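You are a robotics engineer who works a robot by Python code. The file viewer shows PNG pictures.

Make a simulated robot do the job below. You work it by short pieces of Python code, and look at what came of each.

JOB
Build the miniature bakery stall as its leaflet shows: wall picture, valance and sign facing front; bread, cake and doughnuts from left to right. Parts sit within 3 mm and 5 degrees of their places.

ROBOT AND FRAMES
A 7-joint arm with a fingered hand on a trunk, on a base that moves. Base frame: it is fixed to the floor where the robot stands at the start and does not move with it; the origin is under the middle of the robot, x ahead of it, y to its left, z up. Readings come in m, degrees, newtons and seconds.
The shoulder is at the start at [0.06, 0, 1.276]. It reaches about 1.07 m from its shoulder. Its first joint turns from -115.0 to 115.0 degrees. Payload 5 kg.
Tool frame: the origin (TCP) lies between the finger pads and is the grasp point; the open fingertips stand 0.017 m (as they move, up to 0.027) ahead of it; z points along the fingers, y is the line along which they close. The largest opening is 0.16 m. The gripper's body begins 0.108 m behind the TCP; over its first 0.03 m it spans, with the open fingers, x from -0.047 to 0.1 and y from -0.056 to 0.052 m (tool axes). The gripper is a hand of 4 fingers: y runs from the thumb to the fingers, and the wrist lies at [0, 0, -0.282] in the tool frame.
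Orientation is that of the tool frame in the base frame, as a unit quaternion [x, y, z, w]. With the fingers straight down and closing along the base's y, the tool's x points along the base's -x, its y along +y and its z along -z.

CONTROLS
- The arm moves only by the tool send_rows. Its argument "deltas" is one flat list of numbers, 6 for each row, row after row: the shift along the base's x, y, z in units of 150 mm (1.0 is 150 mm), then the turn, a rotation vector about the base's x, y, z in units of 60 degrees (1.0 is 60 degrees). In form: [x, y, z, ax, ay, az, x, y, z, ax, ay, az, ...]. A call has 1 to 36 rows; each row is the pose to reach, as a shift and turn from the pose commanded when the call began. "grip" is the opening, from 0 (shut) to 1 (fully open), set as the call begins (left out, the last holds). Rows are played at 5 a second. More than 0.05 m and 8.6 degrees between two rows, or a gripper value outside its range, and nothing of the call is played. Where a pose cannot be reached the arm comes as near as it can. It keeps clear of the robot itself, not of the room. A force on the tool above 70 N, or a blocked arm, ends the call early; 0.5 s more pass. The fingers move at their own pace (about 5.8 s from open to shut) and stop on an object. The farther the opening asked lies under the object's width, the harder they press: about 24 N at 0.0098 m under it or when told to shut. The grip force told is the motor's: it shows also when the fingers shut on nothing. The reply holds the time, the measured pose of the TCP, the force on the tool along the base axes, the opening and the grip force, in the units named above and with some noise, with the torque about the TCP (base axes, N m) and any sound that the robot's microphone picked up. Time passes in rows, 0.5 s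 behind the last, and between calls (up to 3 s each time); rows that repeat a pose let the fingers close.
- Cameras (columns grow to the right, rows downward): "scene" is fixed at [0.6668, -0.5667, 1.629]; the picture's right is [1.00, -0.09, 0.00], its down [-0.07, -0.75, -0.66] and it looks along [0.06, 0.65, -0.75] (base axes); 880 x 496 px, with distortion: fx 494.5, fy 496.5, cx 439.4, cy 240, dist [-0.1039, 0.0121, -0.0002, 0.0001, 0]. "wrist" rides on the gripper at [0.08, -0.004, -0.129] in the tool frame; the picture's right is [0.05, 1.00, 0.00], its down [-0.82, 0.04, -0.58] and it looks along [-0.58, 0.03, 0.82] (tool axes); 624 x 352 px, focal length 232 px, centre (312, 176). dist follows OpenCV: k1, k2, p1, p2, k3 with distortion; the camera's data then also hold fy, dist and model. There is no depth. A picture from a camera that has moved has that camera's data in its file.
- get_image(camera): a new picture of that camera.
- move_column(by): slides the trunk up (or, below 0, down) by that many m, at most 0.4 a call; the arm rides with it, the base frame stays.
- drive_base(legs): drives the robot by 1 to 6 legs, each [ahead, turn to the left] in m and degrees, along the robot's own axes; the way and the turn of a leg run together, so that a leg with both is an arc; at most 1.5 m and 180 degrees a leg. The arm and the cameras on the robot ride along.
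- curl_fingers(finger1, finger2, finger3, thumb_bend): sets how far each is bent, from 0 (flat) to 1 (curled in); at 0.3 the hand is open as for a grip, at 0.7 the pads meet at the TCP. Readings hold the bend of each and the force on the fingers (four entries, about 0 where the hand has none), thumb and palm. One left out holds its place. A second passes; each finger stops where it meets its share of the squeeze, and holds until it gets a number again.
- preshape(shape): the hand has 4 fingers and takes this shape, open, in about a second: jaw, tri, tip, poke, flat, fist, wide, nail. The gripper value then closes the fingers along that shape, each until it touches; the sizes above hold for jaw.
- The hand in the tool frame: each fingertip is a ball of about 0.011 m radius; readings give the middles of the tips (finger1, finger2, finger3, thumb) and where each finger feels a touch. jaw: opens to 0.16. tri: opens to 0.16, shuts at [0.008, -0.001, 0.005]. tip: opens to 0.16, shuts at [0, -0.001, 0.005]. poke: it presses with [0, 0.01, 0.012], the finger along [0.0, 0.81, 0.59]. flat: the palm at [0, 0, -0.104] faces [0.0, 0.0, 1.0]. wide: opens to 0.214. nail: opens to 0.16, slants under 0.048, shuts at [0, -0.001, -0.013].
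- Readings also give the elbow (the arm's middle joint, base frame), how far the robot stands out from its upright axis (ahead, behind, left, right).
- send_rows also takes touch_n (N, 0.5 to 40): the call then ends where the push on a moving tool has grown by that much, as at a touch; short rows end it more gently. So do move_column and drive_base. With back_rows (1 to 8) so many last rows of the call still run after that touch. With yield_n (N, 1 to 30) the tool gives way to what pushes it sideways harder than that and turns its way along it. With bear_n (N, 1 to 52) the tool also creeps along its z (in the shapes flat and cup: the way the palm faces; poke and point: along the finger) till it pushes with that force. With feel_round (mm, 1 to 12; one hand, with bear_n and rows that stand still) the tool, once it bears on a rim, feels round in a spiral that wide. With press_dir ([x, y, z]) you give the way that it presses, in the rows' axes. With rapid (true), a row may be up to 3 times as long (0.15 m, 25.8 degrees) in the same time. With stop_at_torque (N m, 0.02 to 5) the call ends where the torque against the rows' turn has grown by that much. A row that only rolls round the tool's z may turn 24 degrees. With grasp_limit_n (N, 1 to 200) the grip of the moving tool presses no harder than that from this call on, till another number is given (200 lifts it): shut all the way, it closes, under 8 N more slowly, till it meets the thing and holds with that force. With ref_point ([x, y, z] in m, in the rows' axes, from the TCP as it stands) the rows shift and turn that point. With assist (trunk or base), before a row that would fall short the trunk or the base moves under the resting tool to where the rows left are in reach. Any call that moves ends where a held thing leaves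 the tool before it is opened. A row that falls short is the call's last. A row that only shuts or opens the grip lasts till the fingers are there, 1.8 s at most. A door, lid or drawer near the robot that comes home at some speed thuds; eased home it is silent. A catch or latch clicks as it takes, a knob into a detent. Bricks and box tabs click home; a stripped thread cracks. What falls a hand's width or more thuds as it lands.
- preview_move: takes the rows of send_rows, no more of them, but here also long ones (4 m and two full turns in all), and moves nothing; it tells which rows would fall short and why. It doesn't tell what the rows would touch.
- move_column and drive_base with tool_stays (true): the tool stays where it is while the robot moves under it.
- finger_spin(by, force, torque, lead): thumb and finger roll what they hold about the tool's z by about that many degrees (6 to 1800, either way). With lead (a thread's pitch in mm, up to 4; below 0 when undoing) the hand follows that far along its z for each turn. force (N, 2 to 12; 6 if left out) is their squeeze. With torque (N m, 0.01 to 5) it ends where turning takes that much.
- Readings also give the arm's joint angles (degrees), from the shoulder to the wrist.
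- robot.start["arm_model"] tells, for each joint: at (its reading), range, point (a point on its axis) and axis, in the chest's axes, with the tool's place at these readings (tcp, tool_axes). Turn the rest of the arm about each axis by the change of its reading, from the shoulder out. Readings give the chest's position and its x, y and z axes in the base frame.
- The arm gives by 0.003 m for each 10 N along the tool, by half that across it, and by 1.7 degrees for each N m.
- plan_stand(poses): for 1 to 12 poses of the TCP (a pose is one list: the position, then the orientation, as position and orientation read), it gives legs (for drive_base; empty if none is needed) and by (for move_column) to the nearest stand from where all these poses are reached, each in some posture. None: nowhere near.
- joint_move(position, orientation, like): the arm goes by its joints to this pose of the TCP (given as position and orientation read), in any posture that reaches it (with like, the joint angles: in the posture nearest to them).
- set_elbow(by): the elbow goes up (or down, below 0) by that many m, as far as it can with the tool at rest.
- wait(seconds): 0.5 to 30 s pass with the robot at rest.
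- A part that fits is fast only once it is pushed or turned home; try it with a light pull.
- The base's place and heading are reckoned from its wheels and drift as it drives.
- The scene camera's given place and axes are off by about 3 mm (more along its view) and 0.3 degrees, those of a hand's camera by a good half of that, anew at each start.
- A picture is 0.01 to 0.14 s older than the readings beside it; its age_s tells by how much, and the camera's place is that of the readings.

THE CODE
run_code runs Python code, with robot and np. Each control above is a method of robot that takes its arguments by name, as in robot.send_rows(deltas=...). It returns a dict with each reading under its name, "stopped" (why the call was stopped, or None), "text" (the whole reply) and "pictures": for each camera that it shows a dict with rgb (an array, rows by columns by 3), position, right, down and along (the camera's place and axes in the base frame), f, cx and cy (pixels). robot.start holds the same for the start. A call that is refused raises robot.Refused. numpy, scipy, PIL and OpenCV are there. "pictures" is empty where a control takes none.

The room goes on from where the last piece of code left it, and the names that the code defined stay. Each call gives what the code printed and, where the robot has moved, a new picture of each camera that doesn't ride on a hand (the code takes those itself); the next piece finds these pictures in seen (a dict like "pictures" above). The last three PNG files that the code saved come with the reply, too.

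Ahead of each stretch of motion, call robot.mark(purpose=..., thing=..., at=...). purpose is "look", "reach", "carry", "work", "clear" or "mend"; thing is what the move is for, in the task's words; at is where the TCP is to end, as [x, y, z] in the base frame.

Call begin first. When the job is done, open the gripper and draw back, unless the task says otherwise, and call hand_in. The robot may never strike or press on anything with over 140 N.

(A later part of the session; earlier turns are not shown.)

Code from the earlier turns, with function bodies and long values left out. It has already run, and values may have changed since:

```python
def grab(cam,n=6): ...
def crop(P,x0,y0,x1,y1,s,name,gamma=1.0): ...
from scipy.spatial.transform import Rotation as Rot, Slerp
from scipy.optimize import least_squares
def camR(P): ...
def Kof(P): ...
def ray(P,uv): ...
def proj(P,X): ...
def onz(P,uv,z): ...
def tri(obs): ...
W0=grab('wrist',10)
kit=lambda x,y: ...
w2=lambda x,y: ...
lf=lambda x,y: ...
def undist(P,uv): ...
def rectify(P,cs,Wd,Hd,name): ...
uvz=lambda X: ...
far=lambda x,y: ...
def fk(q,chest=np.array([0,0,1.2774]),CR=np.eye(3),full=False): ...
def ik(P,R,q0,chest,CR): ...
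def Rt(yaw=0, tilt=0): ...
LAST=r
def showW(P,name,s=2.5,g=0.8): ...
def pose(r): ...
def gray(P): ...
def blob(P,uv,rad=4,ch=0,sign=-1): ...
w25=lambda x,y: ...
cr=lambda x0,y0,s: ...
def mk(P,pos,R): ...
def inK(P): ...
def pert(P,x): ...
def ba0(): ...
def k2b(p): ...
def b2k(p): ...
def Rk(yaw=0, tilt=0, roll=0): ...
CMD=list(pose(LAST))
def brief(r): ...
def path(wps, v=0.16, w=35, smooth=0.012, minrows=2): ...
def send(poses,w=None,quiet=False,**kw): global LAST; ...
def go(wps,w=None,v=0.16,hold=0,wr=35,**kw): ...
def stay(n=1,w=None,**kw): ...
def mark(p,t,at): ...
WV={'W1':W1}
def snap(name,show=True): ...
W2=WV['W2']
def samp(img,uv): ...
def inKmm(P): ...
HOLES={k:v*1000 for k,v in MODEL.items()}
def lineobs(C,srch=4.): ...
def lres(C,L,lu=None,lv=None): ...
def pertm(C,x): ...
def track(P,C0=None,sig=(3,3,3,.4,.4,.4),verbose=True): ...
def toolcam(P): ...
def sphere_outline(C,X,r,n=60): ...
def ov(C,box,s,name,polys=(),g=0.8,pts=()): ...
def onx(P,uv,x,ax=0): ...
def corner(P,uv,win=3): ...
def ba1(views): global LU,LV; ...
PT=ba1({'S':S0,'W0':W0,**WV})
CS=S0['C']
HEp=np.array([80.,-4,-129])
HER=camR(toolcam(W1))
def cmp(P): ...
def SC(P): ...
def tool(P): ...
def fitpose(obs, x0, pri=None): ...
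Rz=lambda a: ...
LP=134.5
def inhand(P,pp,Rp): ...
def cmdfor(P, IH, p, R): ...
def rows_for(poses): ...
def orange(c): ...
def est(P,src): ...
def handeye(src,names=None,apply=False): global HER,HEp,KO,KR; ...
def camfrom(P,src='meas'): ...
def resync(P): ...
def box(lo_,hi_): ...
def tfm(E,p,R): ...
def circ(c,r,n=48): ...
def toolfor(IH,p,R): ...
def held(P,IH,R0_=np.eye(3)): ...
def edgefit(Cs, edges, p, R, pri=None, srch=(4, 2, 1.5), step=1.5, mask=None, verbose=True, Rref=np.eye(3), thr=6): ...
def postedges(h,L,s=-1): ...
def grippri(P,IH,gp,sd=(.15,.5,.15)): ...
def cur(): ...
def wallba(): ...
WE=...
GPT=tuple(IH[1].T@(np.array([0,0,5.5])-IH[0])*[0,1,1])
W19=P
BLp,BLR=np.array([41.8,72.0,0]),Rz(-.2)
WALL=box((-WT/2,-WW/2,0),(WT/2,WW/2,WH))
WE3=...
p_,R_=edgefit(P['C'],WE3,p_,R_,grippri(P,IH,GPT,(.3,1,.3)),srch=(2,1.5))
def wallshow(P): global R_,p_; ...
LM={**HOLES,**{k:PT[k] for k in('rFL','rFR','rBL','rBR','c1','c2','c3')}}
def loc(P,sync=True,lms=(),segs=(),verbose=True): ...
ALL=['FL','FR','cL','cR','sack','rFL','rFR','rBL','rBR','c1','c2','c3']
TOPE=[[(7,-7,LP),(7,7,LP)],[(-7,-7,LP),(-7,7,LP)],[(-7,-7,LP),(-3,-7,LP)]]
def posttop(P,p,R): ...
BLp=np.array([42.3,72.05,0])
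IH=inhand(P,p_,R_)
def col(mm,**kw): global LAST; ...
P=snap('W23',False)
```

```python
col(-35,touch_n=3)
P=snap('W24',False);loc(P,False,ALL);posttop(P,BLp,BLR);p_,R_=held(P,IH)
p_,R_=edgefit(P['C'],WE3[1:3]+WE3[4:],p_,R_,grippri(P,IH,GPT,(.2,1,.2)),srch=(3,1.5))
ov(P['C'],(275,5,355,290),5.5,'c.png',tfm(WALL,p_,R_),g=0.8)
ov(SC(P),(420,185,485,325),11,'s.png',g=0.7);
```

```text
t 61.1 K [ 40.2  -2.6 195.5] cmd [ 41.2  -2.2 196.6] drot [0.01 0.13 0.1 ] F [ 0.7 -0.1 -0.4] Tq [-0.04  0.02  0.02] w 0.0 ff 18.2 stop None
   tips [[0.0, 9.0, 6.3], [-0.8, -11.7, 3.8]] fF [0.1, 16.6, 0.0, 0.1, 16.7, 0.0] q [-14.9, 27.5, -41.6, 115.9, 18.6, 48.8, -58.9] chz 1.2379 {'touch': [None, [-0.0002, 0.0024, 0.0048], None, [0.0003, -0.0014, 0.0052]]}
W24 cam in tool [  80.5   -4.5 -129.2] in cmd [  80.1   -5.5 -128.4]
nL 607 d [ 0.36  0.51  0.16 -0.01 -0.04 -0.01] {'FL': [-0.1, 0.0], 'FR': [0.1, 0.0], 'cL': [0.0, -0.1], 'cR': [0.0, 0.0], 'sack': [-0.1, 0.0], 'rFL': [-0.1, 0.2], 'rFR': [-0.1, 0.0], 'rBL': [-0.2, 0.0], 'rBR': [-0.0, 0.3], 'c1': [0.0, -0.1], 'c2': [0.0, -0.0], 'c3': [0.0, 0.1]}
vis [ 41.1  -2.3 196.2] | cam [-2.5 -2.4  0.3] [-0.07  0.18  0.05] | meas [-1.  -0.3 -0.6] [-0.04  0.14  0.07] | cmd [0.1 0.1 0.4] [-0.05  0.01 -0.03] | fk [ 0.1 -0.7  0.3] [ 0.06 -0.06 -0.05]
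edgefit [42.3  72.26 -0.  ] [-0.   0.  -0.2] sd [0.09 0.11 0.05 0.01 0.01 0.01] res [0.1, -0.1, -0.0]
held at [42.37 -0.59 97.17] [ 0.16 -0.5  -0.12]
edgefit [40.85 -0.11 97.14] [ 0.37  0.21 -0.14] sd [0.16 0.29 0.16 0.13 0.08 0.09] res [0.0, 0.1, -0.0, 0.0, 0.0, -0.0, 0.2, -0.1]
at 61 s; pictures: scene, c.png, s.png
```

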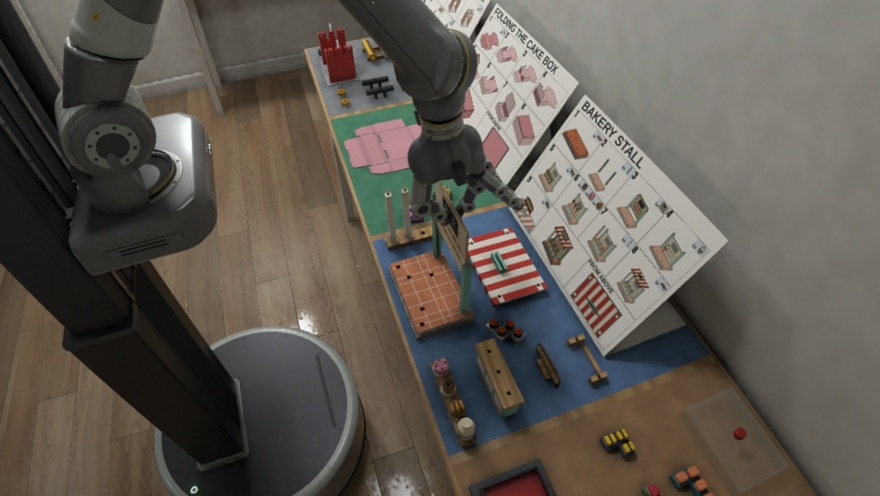

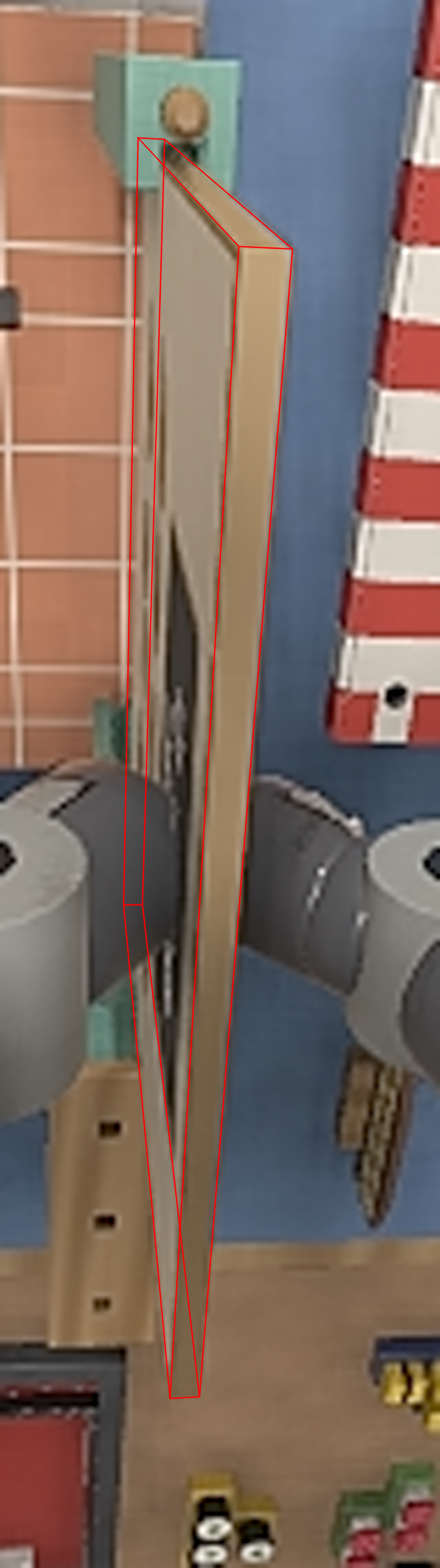

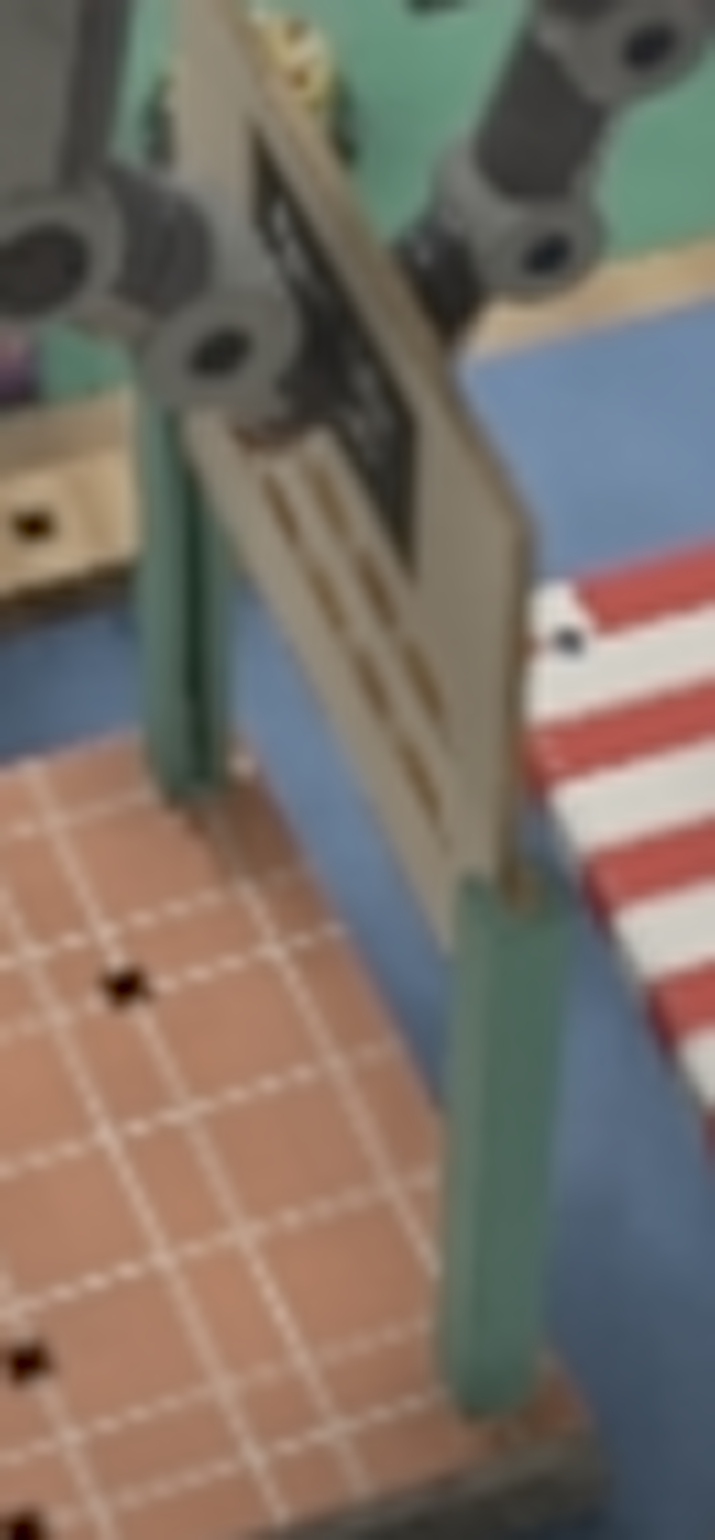

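```python
resync(P)
r=go([(cur()+[0.6,0.3,-101],None,0.025)],touch_n=4)
P=snap('W25',False);loc(P,True,ALL[:7]);posttop(P,BLp,BLR);p_,R_=held(P,IH)
p_,R_=edgefit(P['C'],WE3[5:8]+WE[5:8],p_,R_,grippri(P,IH,GPT,(.2,1,.2)),srch=(3,1.5))
ov(P['C'],(265,5,365,320),5,'c.png',tfm(WALL,*held(P,IH)),g=0.8)
ov(SC(P),(410,185,495,335),10,'s.png',g=0.7);showW(P,'w.png')
```

```text
t 66.2 K [41.9 -1.2 98.4] cmd [41.7 -2.  95.2] drot [-0.04  0.14  0.07] F [-1.3  0.3  0.6] Tq [0.01 0.01 0.02] w 0.0 ff 17.7 stop stopped in row 23: the force on the tool changed by as much as was asked; the commanded pose now lies on the row's line, as far along as the tool got
   tips [[0.0, 9.0, 6.3], [-0.8, -11.7, 3.8]] fF [0.1, 17.4, 0.0, 0.0, 17.3, 0.0] q [-7.2, 37.5, -32.3, 116.9, 33.4, 37.1, -65.5] chz 1.2379 {'touch': [None, [-0.0002, 0.0016, 0.0052], None, [-0.0001, -0.0016, 0.0049]], "joints allow a turn about the tool's z of": [280.0, -180.0], 'stopped in row 23': "the force on the tool changed by as much as was asked; the commanded pose now lies on the row's line, as far along as the tool got"}
W25 cam in tool [  79.2   -7.  -127.7] in cmd [  79.2   -6.7 -127.6]
nL 453 d [-0.13 -0.28 -0.46 -0.01 -0.1   0.01] {'FL': [-0.1, 0.0], 'FR': [0.0, 0.1], 'cL': [-0.1, -0.0], 'cR': [-0.1, 0.0], 'sack': [-0.1, 0.2], 'rFL': [-0.3, 0.4]}
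vis [41.8 -2.1 98.6] | cam [-4.1 -2.4 -1.3] [-0.    0.31 -0.06] | meas [ 0.1  0.9 -0.3] [-0.04  0.21  0.04] | cmd [ 0.1  0.9 -0.3] [-0.    0.06 -0.03] | fk [-0.3 -0.3  1.1] [ 0.06 -0.01 -0.05]
edgefit [42.39 71.96 -0.  ] [-0.   0.  -0.2] sd [0.05 0.08 0.05 0.01 0.01 0.01] res [0.1, -0.1, -0.0]
held at [43.14 -0.39 -0.39] [ 0.16 -0.56 -0.09]
edgefit [43.8  -1.13 -0.36] [-0.29 -0.82 -0.16] sd [4.33 5.68 0.25 3.46 2.06 0.54] res [0.1, 0.1, 0.2, -0.3, 0.2, -0.4]
held at [43.14 -0.39 -0.39] [ 0.16 -0.56 -0.09]
at 66 s; pictures: scene, c.png, s.png, w.png
```

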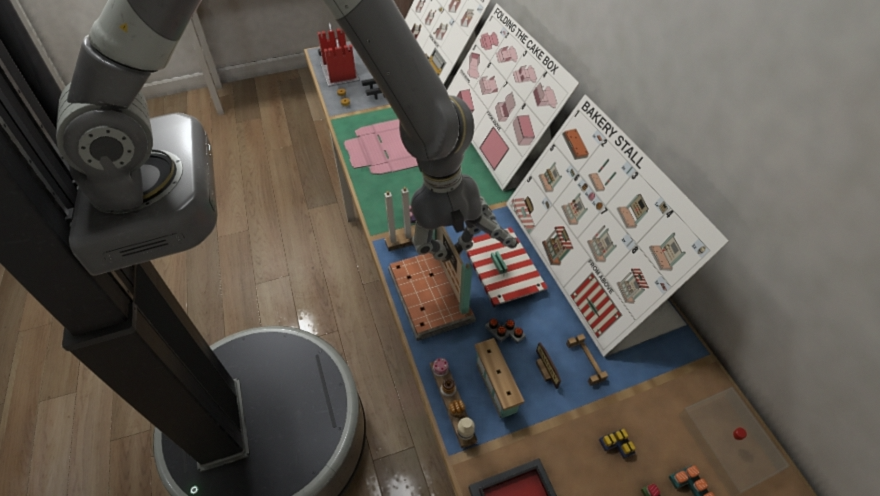

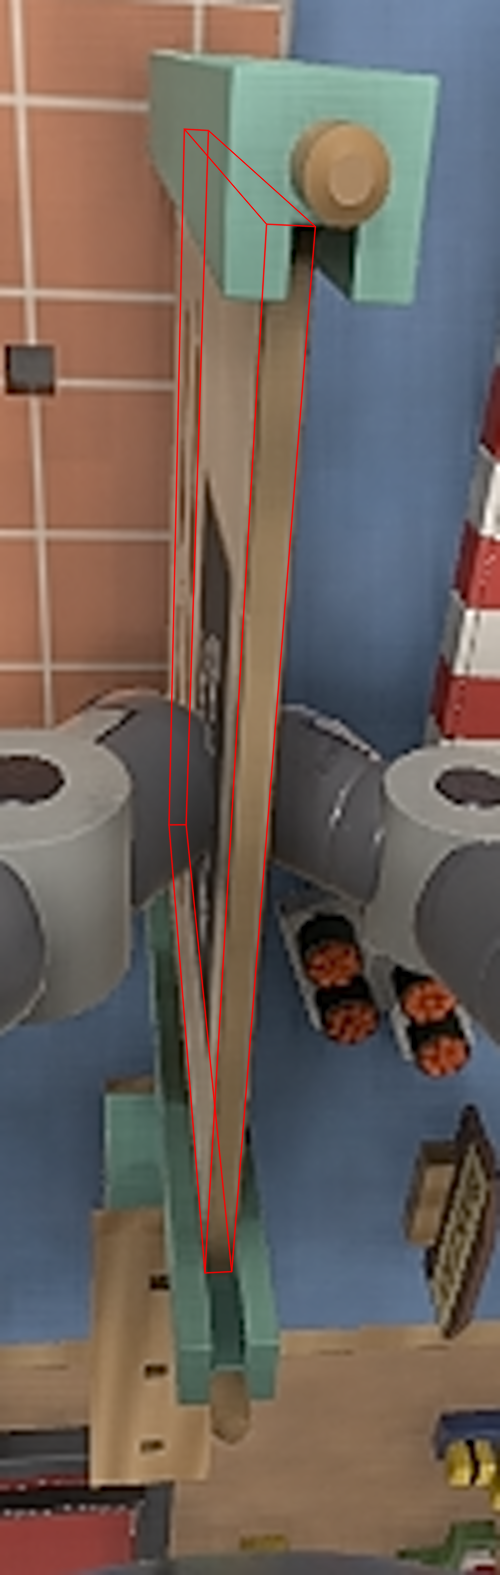

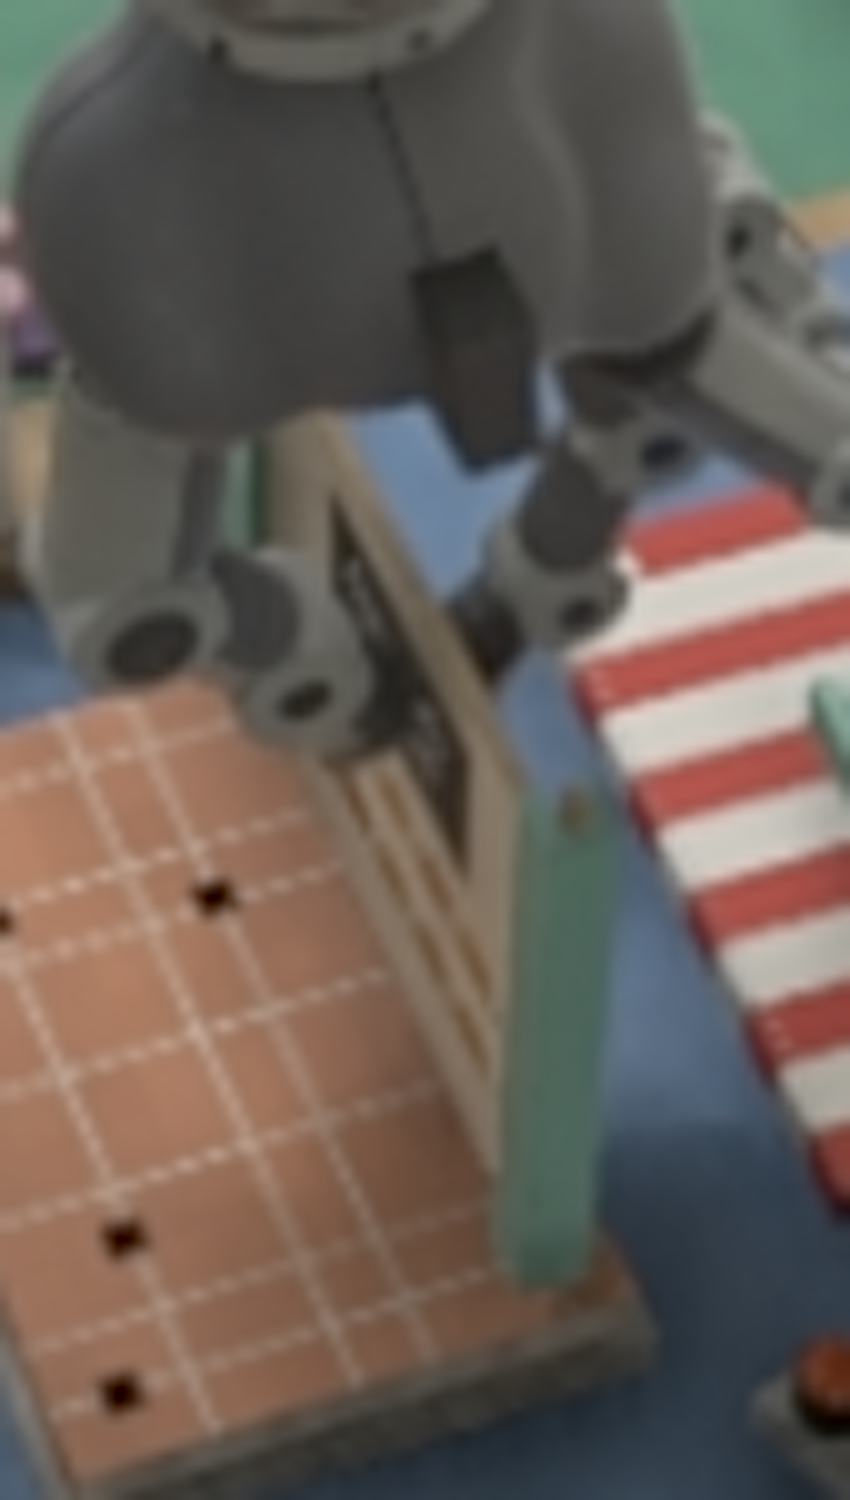

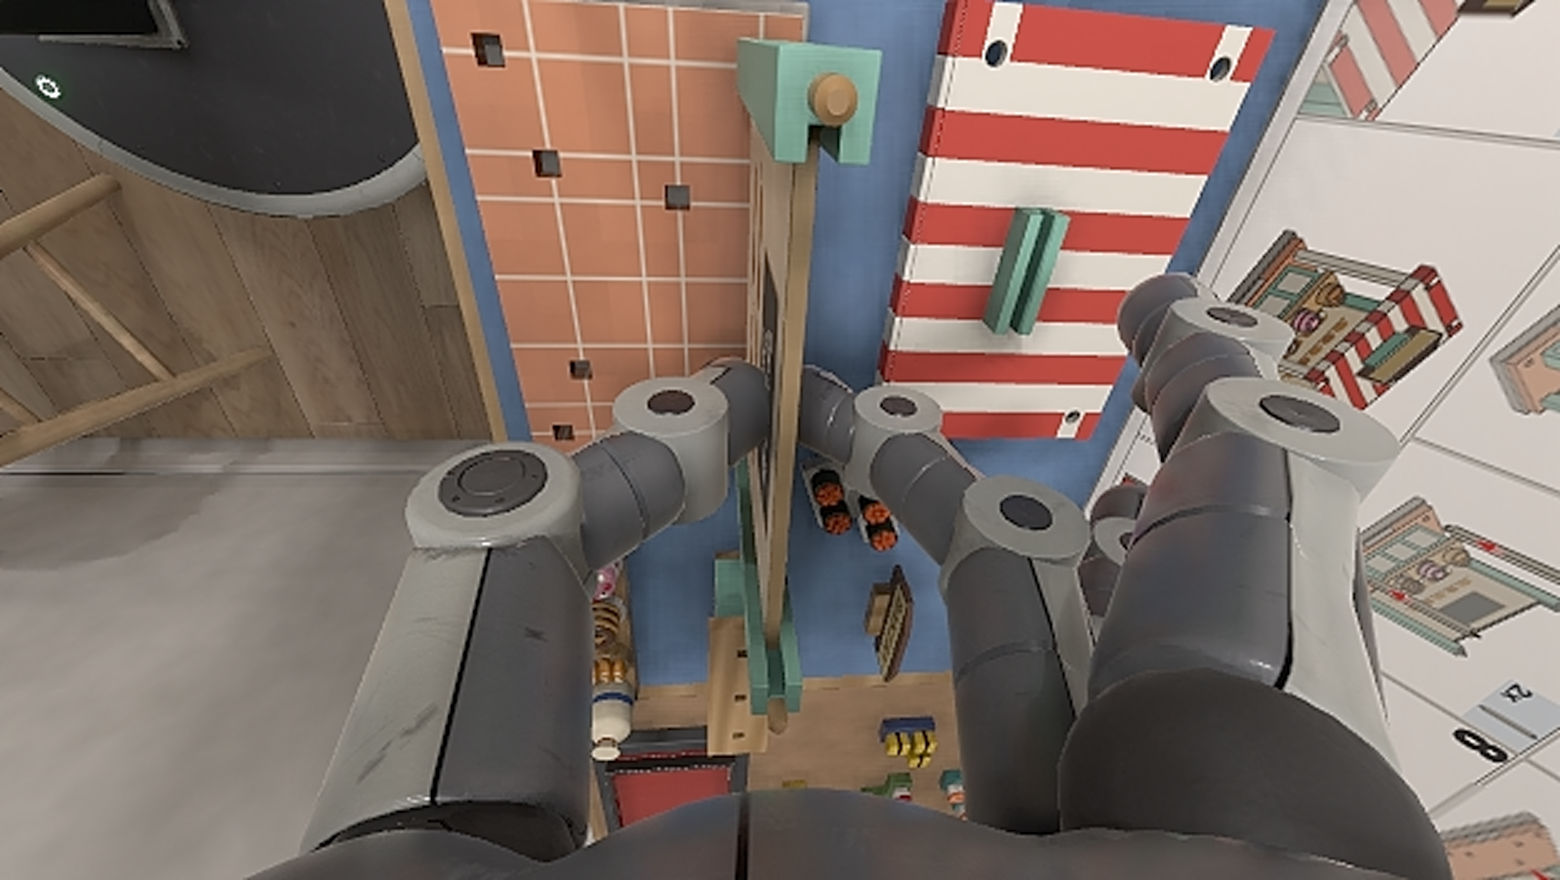

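```python
mark('clear','wall',cur()+[0,0,70])
stay(1,w=26)
P=snap('W26',False);loc(P,True,ALL[:7]);posttop(P,BLp,BLR)
ov(P['C'],(215,215,325,315),13,'a.png',g=0.7)
ov(CS,(420,330,535,455),11,'s.png',g=0.7)
ov(W0['C'],(215,155,310,240),14,'b.png',g=0.7);
```

```text
t 67.9 K [42.  -1.3 98.1] cmd [41.8 -2.1 98.6] drot [-0.04  0.21  0.04] F [-0.   0.3 -0.8] Tq [ 0.03 -0.03 -0.01] w 0.0263 ff 0.1 stop None
   tips [[0.2, 24.1, 5.4], [-0.1, -25.7, 3.9]] fF [0.0, 0.0, 0.1, 0.1, 0.1, 0.0] q [-7.2, 37.5, -32.3, 116.9, 33.4, 37.1, -65.5] chz 1.238 {'mean force': [0.0, 0.14, 0.54], "joints allow a turn about the tool's z of": [280.0, -180.0]}
W26 cam in tool [  79.3   -7.  -127.7] in cmd [  80.2   -6.4 -127.2]
nL 419 d [ 0.2  -0.51 -0.57  0.06 -0.02  0.01] {'FL': [-0.1, -0.0], 'cL': [-0.1, -0.0], 'cR': [-0.1, 0.1], 'sack': [-0.1, 0.2], 'rFL': [-0.2, 0.5]}
vis [42.1 -2.3 98.3] | cam [-4.3 -2.2 -1.1] [-0.07  0.23 -0.06] | meas [-0.1  1.  -0.1] [-0.12  0.13  0.03] | cmd [-0.3  0.2  0.3] [-0.08 -0.08 -0.01] | fk [-0.5 -0.2  1.4] [-0.01 -0.08 -0.05]
edgefit [42.57 71.89 -0.  ] [-0.   0.  -0.2] sd [0.05 0.07 0.05 0.01 0.01 0.01] res [0.1, -0.1, 0.0]
at 68 s; pictures: scene, a.png, s.png, b.png
```

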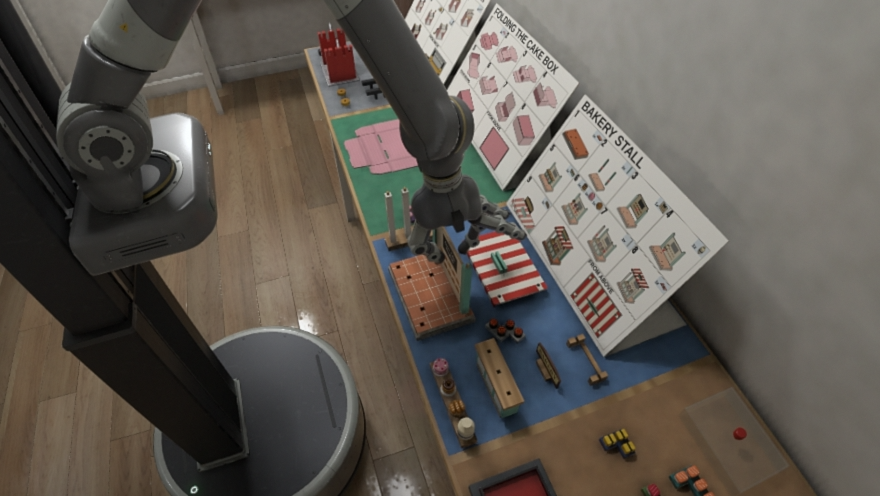

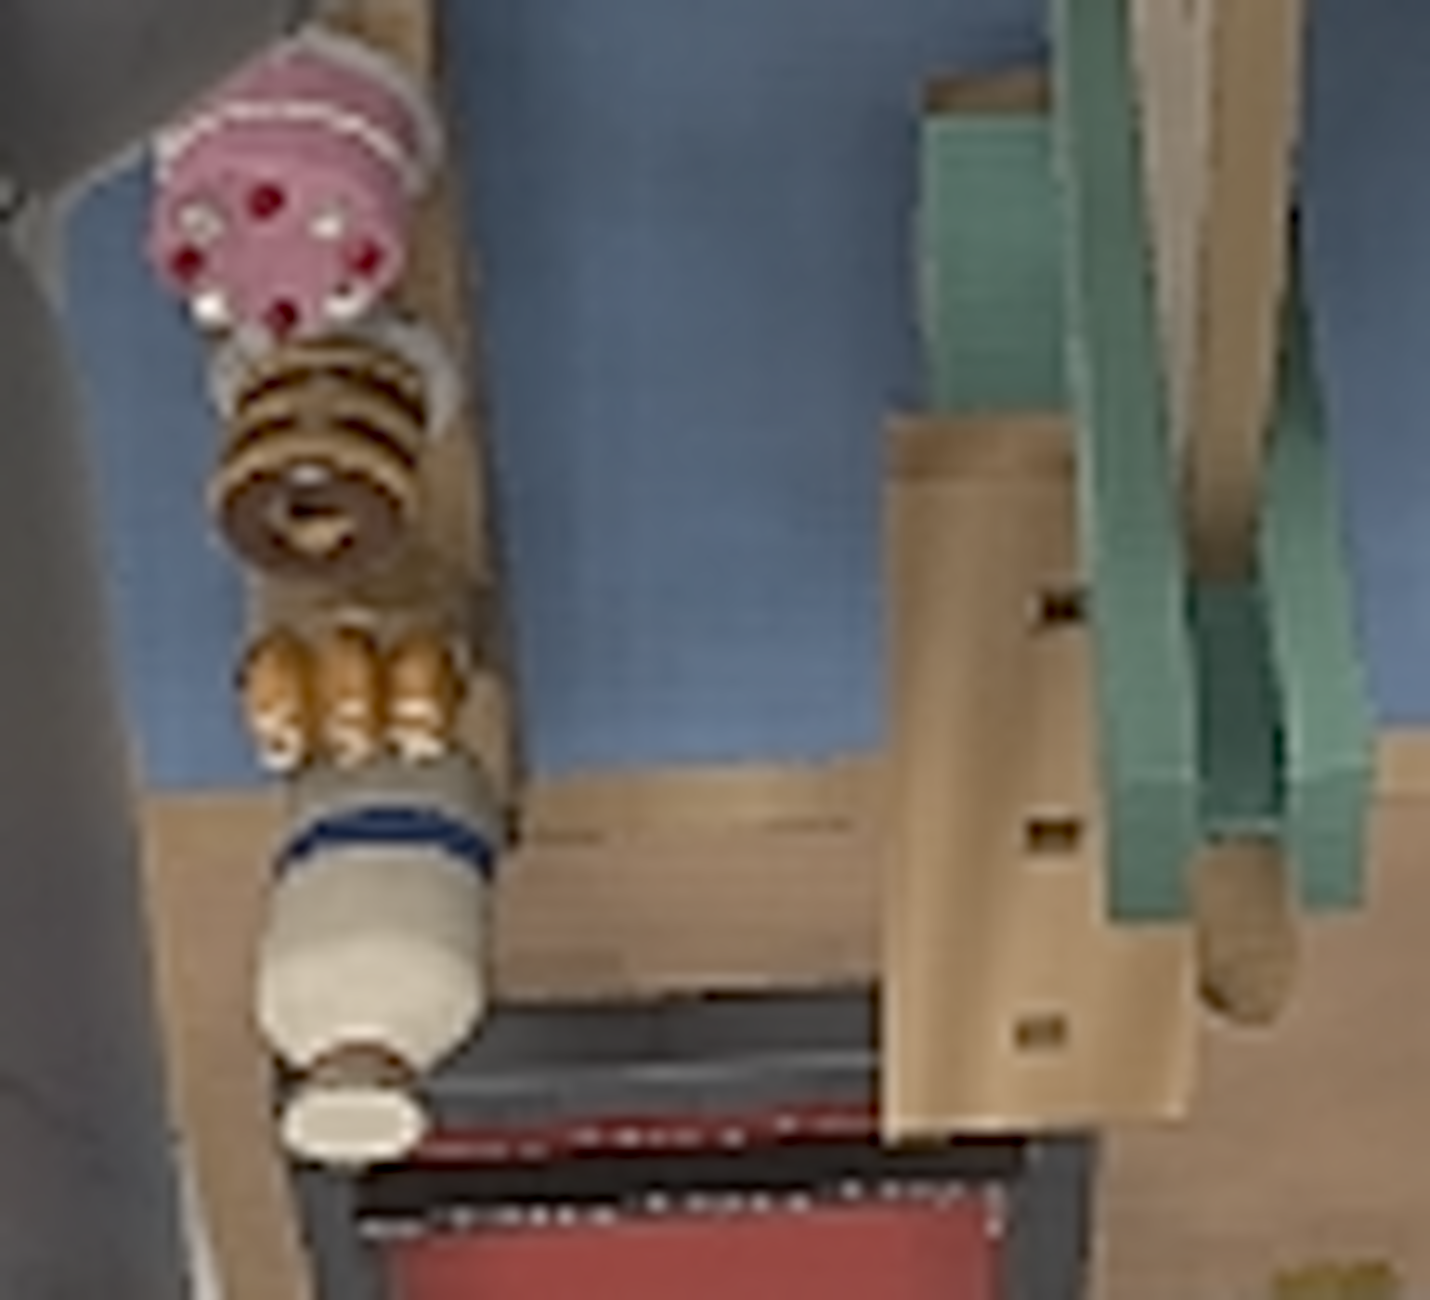

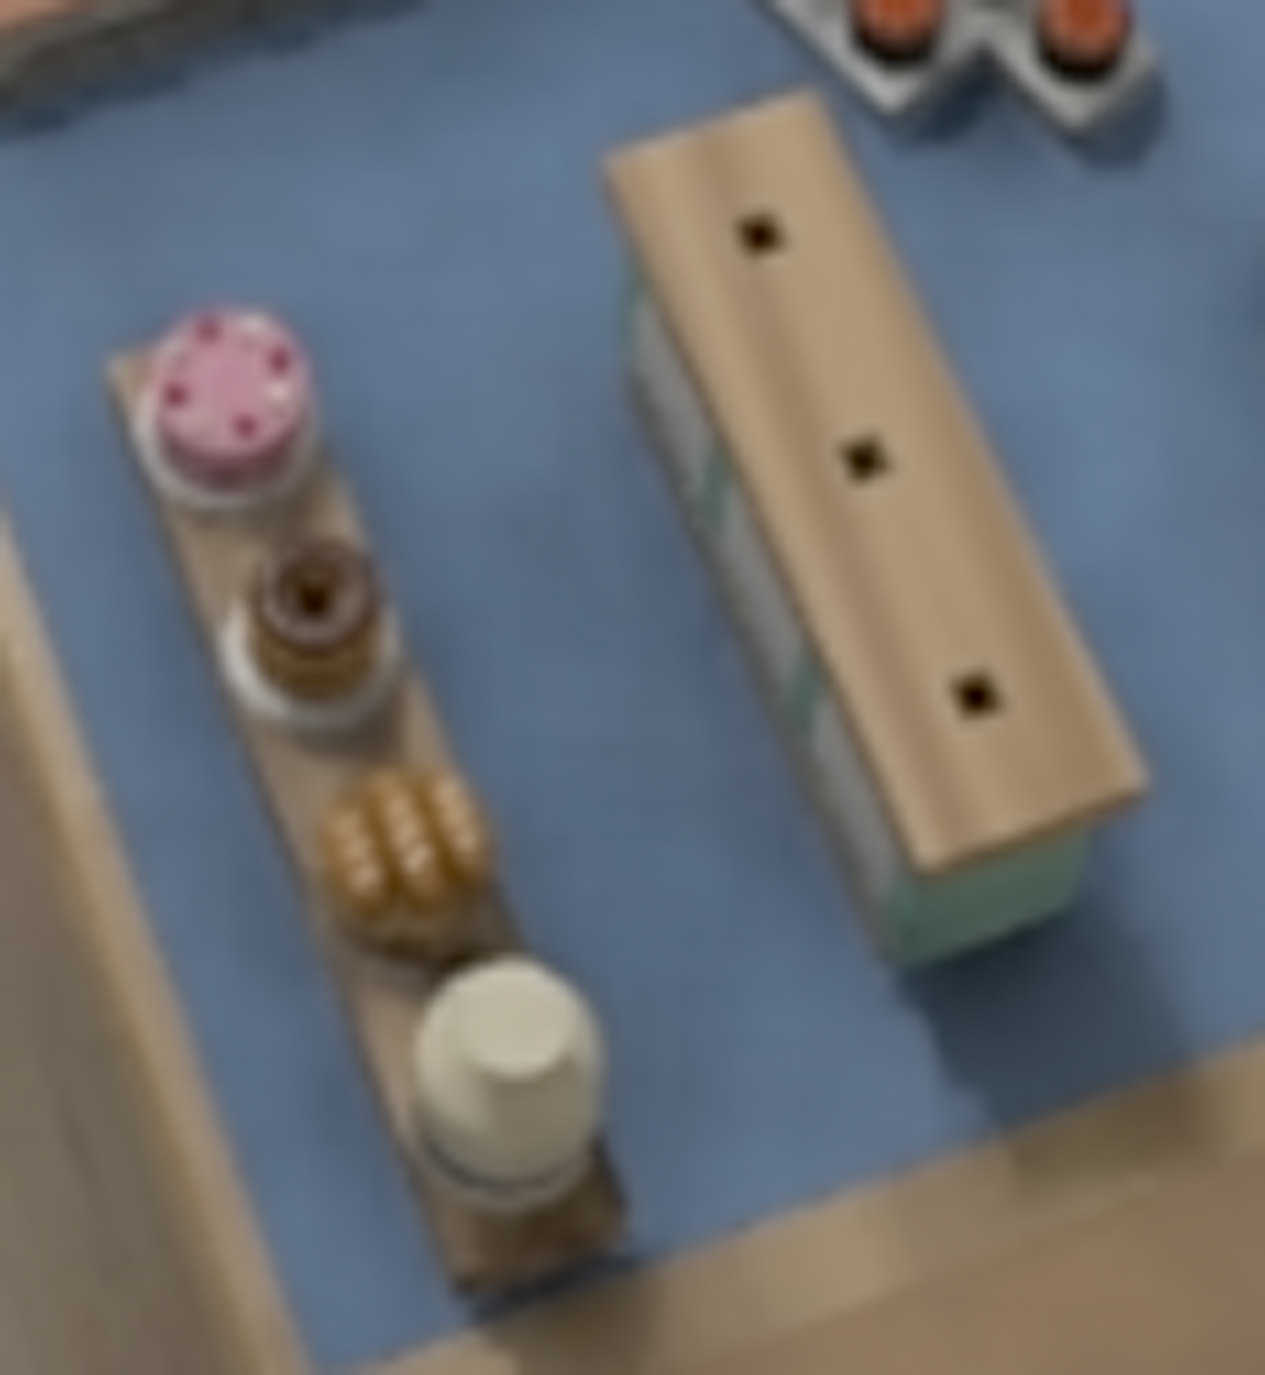

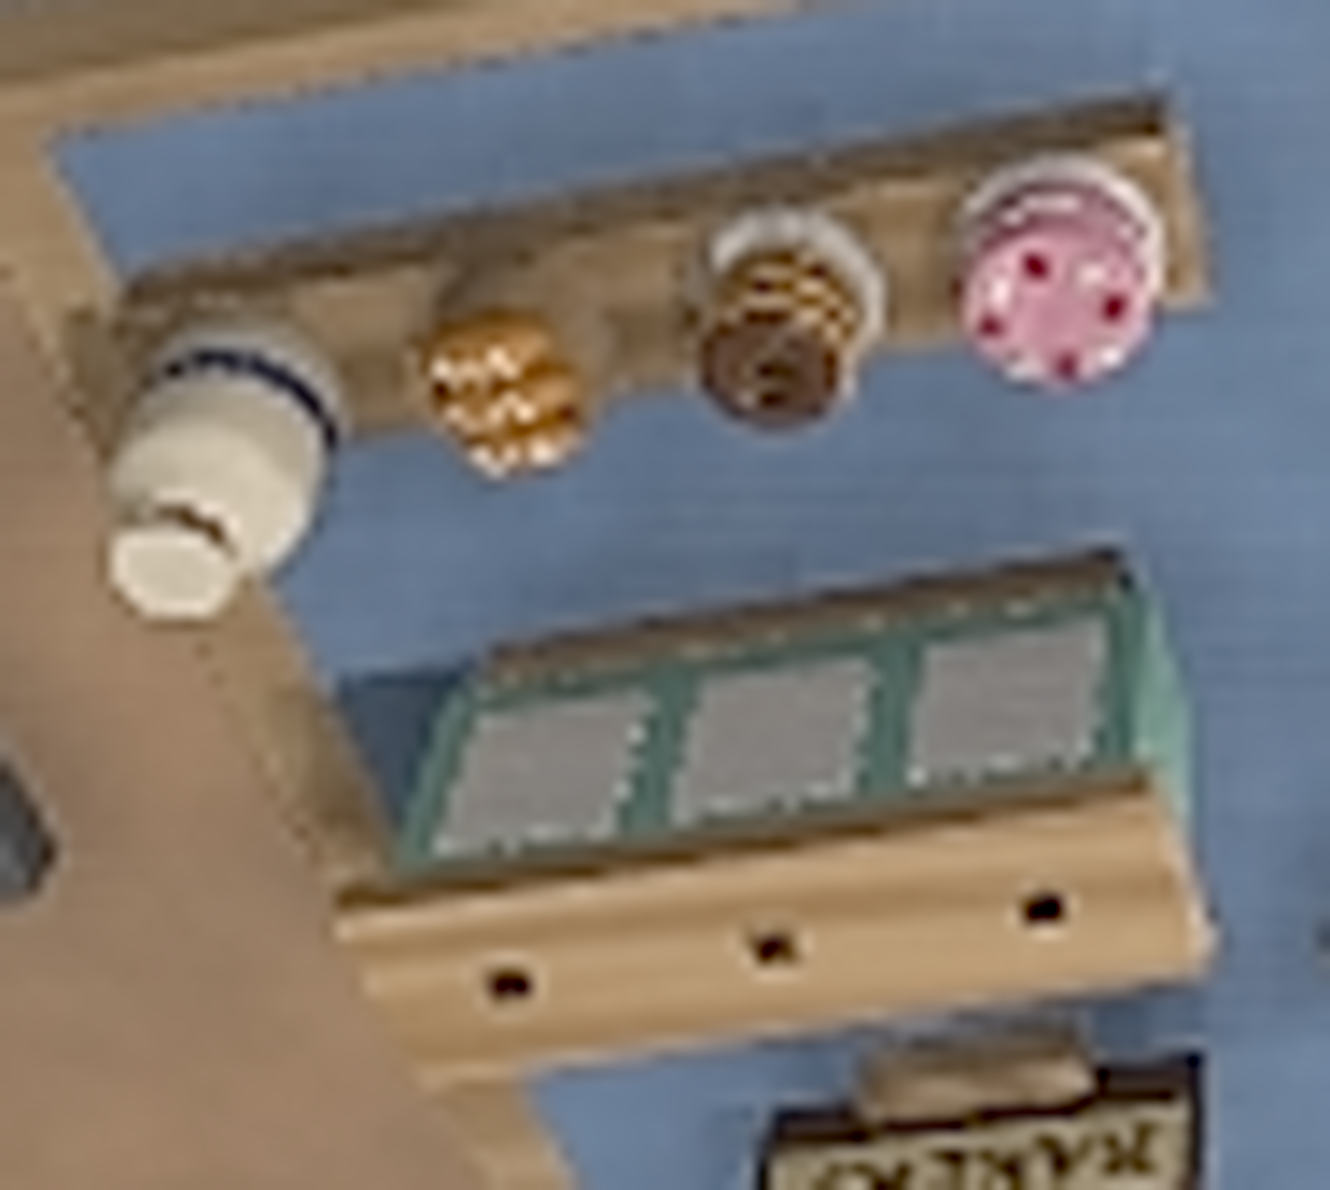

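```python
W26=P;ca=cr(215,215,13);cs=cr(420,330,11);cb=cr(215,155,14)
G={}
for k,a,s_,b in [('sacktop',(352,1125),(518,1022),(175,570)),('bread',(350,718),(407,835),(507,410)),('dough',(312,522),(314,592),(770,372)),('ch+v',(265,200),(209,331),(1114,306)),('ch-u',(187,264),(176,395),(1036,266)),('ch-v',(283,316),(247,428),(989,326)),('ch+u',(366,257),(279,359),(1067,365)),
 ('ctFL',(888,476),(607,162),(1158,792)),('ctFR',(885,1138),(928,868),(338,918)),('ctBR',(1186,1116),(1148,782),(428,1088)),('ctBL',None,(816,90),(1215,965)),('holdFL',None,(110,365),(1180,132)),('holdFR',None,(462,1285),(113,308)),('cbotFL',(922,118),None,(1125,585)),('cbotFR',None,(905,968),(475,690)),('cake plate',None,(228,432),(1062,250)),('d plate',(335,385),(313,655),(785,300))]:
    ob=[(C,f(*q)) for C,f,q in((P['C'],ca,a),(CS,cs,s_),(W0['C'],cb,b)) if q]
    X,e=tri(ob);G[k]=X;print(k,X.round(1),*e)
def wid(X,a,b):
    d=(X-P['C']['position'])@P['C']['along'];return abs(a-b)/13/232.5*d
print('sack',wid(G['sacktop']-[0,0,15],258,487),wid(G['sacktop']-[0,0,35],272,503),wid(G['sacktop'],280,428),'bread',wid(G['bread']-[0,0,8],235,475),'dough',wid(G['dough'],213,415),'cake',wid(G['ch-u'],150,408))
def lathe(c,prof): return [circ(np.array(c)+[0,0,z],r) for z,r in prof]
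```

```text
sacktop [ -43.5 -284.8   34.2] [ 0.1 -0.3] [-0.3 -0. ] [-0.2  0.3]
bread [ -42.5 -243.7    8.5] [ 0.1 -0.1] [-0.1 -0.2] [-0.2 -0. ]
dough [ -41.8 -204.2   11. ] [-0.1  0. ] [-0.   0.2] [0.1 0.1]
ch+v [ -40.6 -155.9    8.7] [-0.  -0.1] [-0.1  0.1] [0.  0.1]
ch-u [ -49.4 -164.5    8.9] [-0.1 -0.1] [-0.1  0.1] [-0.   0.2]
ch-v [ -41.1 -173.6    8.5] [ 0. -0.] [-0.1  0.1] [0.  0.1]
ch+u [ -32.  -164.7    8.8] [-0.3 -0.1] [0.  0.2] [0.1 0.2]
ctFL [  21.7 -165.2   38.4] [ 0.3 -0.3] [-0.3 -0.1] [-0.2  0.2]
ctFR [  18.9 -286.8   39.3] [ 0.2 -0.4] [-0.3 -0.1] [-0.4  0.2]
ctBR [  54.5 -287.1   39.8] [ 0.1 -0.1] [ 0.  -0.3] [-0.2 -0.1]
ctBL [  58.  -165.4   37.7] [-0.   0.1] [0.1 0.1]
holdFL [ -53.1 -144.6  -13.4] [ 0.1 -0.2] [-0.1 -0.2]
holdFR [ -57.2 -302.5  -13.6] [-0.1  0.1] [0.1 0.1]
cbotFL [  25.4 -173.   -14.2] [0.3 0.5] [ 0.2 -0.4]
cbotFR [  25.2 -281.1  -16.4] [ 0.3 -0.5] [-0.3 -0.3]
cake plate [ -40.5 -164.8   -8.6] [ 0.1 -0.2] [-0.1 -0.1]
d plate [ -41.8 -205.2   -7.8] [0.2 0.2] [ 0.1 -0.2] [-0.1 -0.3]
sack 27.86675712574222 29.356528208570733 17.411040313472313 bread 28.568824320247252 dough 21.978059664888512 cake 26.220686450917185
at 68 s; pictures: none, as the robot has not moved
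```

```python
CT=mk(W2,HEp,HER)
def kn(uv,x): return onx(CT,w25(*uv),x)[1:]
TH={52:[kn((375,503),17),kn((556,402),14),(-42,4)],28:[kn((430,487),17),kn((609,401),14),(-27,4)],0:[kn((490,482),17),kn((668,402),14),(-12,4)]}
FI={52:[kn((1120,533),13),kn((990,414),11),(33,6)],28:[kn((1086,523),13),kn((956,411),11),(24,6)],0:[kn((1025,512),13),kn((897,405),11),(10,6)]}
SP={0:[kn((1372,436),43),kn((1376,350),41),(124,-14)],1:[kn((1300,412),43),kn((1232,316),41),(95,4)]}
print(TH,FI,SP)
def chain(x,pts,rs):
    o=[]
    for i in range(len(pts)-1):
        for t in np.linspace(0,1,7): o.append(np.r_[x,(1-t)*np.array(pts[i])+t*np.array(pts[i+1]),(1-t)*rs[i]+t*rs[i+1]])
    return o
def interp(D,w):
    ks=sorted(D);A=np.array([np.array([np.array(p,float) for p in D[k]]) for k in ks])
    return [[np.interp(w,ks,A[:,i,j]) for j in(0,1)] for i in range(3)]
def handmodel(w,spare=(0,.5,1)):
    H={'thumb':chain(0,[(-38,-115)]+interp(TH,w),(19,19,15,12)),'f2':chain(0,[(35,-112)]+interp(FI,w),(15,15,12.5,10.5))}
    for nm,x in(('f1',30),('f3',-30)):
        H[nm]=sum([chain(x,[(35,-112)]+interp(SP,s),(15,15,12.5,10.5)) for s in spare],[]) if spare else chain(x,[(35,-112)]+interp(FI,w),(15,15,12.5,10.5))
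    H['palm']=[np.r_[x,y,z,26] for x in(-24,0,24) for y in(-30,0,28) for z in(-130,-150)]
    H['cam']=[np.r_[90,-4,-140,22],np.r_[60,-4,-150,12],np.r_[-55,0,-150,18]]
    H['wrist']=[np.r_[0,0,z,45] for z in(-200,-240,-280)]
    return {k:np.array(v) for k,v in H.items()}
def sdf(o,X):
    if o[0]=='b':
        q=np.maximum(np.array(o[1])-X,X-np.array(o[2]))
    else:
        c,r,z0,z1=o[1:];q=np.c_[np.hypot(X[:,0]-c[0],X[:,1]-c[1])-r,np.maximum(z0-X[:,2],X[:,2]-z1)]
    return np.linalg.norm(np.maximum(q,0),axis=1)+np.minimum(q.max(1),0)
def clear(p,R,H,Wd,top=2):
    o=[]
    for k,S in H.items():
        X=S[:,:3]@R.T+p
        for n,ob in Wd.items(): o.append((round(float((sdf(ob,X)-S[:,3]).min()),1),k,n))
    return sorted(o)[:top]
bx=lambda c,h,z0,z1:('b',(c[0]-h[0],c[1]-h[1],z0),(c[0]+h[0],c[1]+h[1],z1))
WORLD={'table':('b',(-95,-900,-60),(500,1100,-21)),'base':bx((0,0),(58,88),-21,0),'wall':bx((42,0),(2.7,69),0,121),'BL':bx((42,72),(7,7),0,143),'BR':bx((42,-72),(7,7),0,143),
 'p1':bx((-29,151),(6,6),-8,135),'p2':bx((5,150),(6,6),-8,135),'rack':bx((22,149),(68,13),-21,-7.6),'holder':bx((-42,-224),(14,80),-21,-13.5),
 'cake':('c',(-40.8,-164.7),14,-13.5,9),'dough':('c',(-41.7,-204.7),12,-13.5,12),'bread':('c',(-42.6,-244.7),14.5,-13.5,3),'loaf':('c',(-42.6,-244.7),11,0,9),
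 'counter':bx((37.7,-226.4),(19,61),-21,40),'sign':bx((131,-230),(6,42),-21,22),'roof':bx((163,6),(58,88),-21,-2),'sushi':bx((100,-135),(30,32),-21,5)}
for yaw in(0,15,25,-180,-195,-205,-215):
  for tilt in(20,30,40,50):
    R=Rz(yaw+(180 if yaw<-90 else 0))@Rk(-180 if yaw<-90 else 0,tilt);H=handmodel(36);h=27
    off=np.array([0,0,h])-R@[0,0,5]
    print(yaw,tilt,clear(np.array([-43.5,-284.7,-13.5])+off,R,H,WORLD,1),clear(np.array([14,30,0])+off,R,H,WORLD))
SK=[(0,14),(8,14.5),(12,14.5),(30,14),(40,6),(47.7,8.5)]
ov(P['C'],(225,255,270,312),24,'a.png',lathe((-43.5,-284.7,-13.5),SK),g=0.9)
ov(W0['C'],(215,168,265,205),24,'b.png',lathe((-43.5,-284.7,-13.5),SK),g=0.9);
ov(WV['W19']['C'],(480,55,624,160),10,'c.png',g=0.9);
```

```text
{52: [array([-64.985 , -56.9723]), array([-48.2288, -19.3243]), (-42, 4)], 28: [array([-58.3972, -52.5433]), array([-37.0696, -17.9765]), (-27, 4)], 0: [array([-49.2169, -50.6577]), array([-24.1999, -17.3359]), (-12, 4)]} {52: [array([ 61.2266, -53.3547]), array([ 50.9337, -11.6709]), (33, 6)], 28: [array([ 56.0851, -51.0509]), array([ 42.9326, -10.9716]), (24, 6)], 0: [array([ 45.7312, -48.6718]), array([29.0259, -9.3835]), (10, 6)]} {0: [array([ 77.5819, -65.2145]), array([107.9184, -32.594 ]), (124, -14)], 1: [array([ 71.9098, -59.7239]), array([ 89.7172, -19.2927]), (95, 4)]}
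0 20 [(-6.4, 'f2', 'loaf')] [(-12.4, 'f1', 'p1'), (6.7, 'f1', 'p2')]
0 30 [(-6.3, 'f2', 'loaf')] [(-12.7, 'f1', 'p1'), (-0.6, 'f3', 'p2')]
0 40 [(-6.3, 'f2', 'loaf')] [(-13.3, 'f1', 'p1'), (-7.1, 'f3', 'p2')]
0 50 [(-6.2, 'f2', 'loaf')] [(-12.8, 'f1', 'p1'), (-11.1, 'f3', 'p2')]
15 20 [(-4.6, 'f2', 'loaf')] [(-14.4, 'f3', 'p2'), (5.3, 'thumb', 'wall')]
15 30 [(-4.6, 'f2', 'loaf')] [(-9.3, 'f3', 'p2'), (5.5, 'thumb', 'wall')]
15 40 [(-4.6, 'f2', 'loaf')] [(-6.6, 'f3', 'p2'), (-0.4, 'f3', 'p1')]
15 50 [(-4.6, 'f2', 'loaf')] [(-5.6, 'f3', 'p1'), (-4.9, 'f3', 'p2')]
25 20 [(-1.3, 'f2', 'loaf')] [(-6.6, 'f3', 'p1'), (-1.0, 'thumb', 'wall')]
25 30 [(-1.4, 'f2', 'loaf')] [(-11.6, 'f3', 'p1'), (0.2, 'thumb', 'wall')]
25 40 [(-1.4, 'f2', 'loaf')] [(-12.4, 'f3', 'p1'), (0.4, 'thumb', 'wall')]
25 50 [(-1.5, 'f2', 'loaf')] [(-9.9, 'f3', 'p1'), (0.5, 'thumb', 'wall')]
-180 20 [(-6.6, 'thumb', 'loaf')] [(-13.0, 'f1', 'wall'), (-12.5, 'f1', 'BR')]
-180 30 [(-6.6, 'thumb', 'loaf')] [(-10.7, 'f1', 'wall'), (-10.5, 'f1', 'BR')]
-180 40 [(-6.7, 'thumb', 'loaf')] [(-10.5, 'f1', 'BR'), (-7.5, 'f1', 'wall')]
-180 50 [(-6.9, 'thumb', 'loaf')] [(-8.0, 'f1', 'BR'), (-5.8, 'f3', 'base')]
-195 20 [(-6.5, 'thumb', 'loaf')] [(1.6, 'thumb', 'BL'), (5.3, 'thumb', 'wall')]
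-195 30 [(-6.6, 'thumb', 'loaf')] [(1.8, 'thumb', 'BL'), (2.4, 'f3', 'base')]
-195 40 [(-6.7, 'thumb', 'loaf')] [(-2.0, 'f3', 'base'), (1.9, 'thumb', 'BL')]
-195 50 [(-6.9, 'thumb', 'loaf')] [(-5.8, 'f3', 'base'), (2.0, 'thumb', 'BL')]
-205 20 [(-4.3, 'thumb', 'loaf')] [(-4.4, 'thumb', 'BL'), (0.1, 'thumb', 'wall')]
-205 30 [(-4.5, 'thumb', 'loaf')] [(-2.8, 'thumb', 'BL'), (0.2, 'thumb', 'wall')]
-205 40 [(-4.7, 'thumb', 'loaf')] [(-2.3, 'thumb', 'BL'), (-2.0, 'f3', 'base')]
-205 50 [(-4.8, 'thumb', 'loaf')] [(-5.8, 'f3', 'base'), (-2.1, 'thumb', 'BL')]
-215 20 [(0.2, 'thumb', 'loaf')] [(-13.5, 'thumb', 'BL'), (-6.9, 'thumb', 'wall')]
-215 30 [(-0.2, 'thumb', 'loaf')] [(-8.2, 'thumb', 'BL'), (-4.6, 'thumb', 'wall')]
-215 40 [(-1.0, 'thumb', 'loaf')] [(-6.9, 'thumb', 'BL'), (-4.5, 'thumb', 'wall')]
-215 50 [(-2.0, 'thumb', 'loaf')] [(-6.2, 'thumb', 'BL'), (-5.8, 'f3', 'base')]
at 68 s; pictures: a.png, b.png, c.png
```

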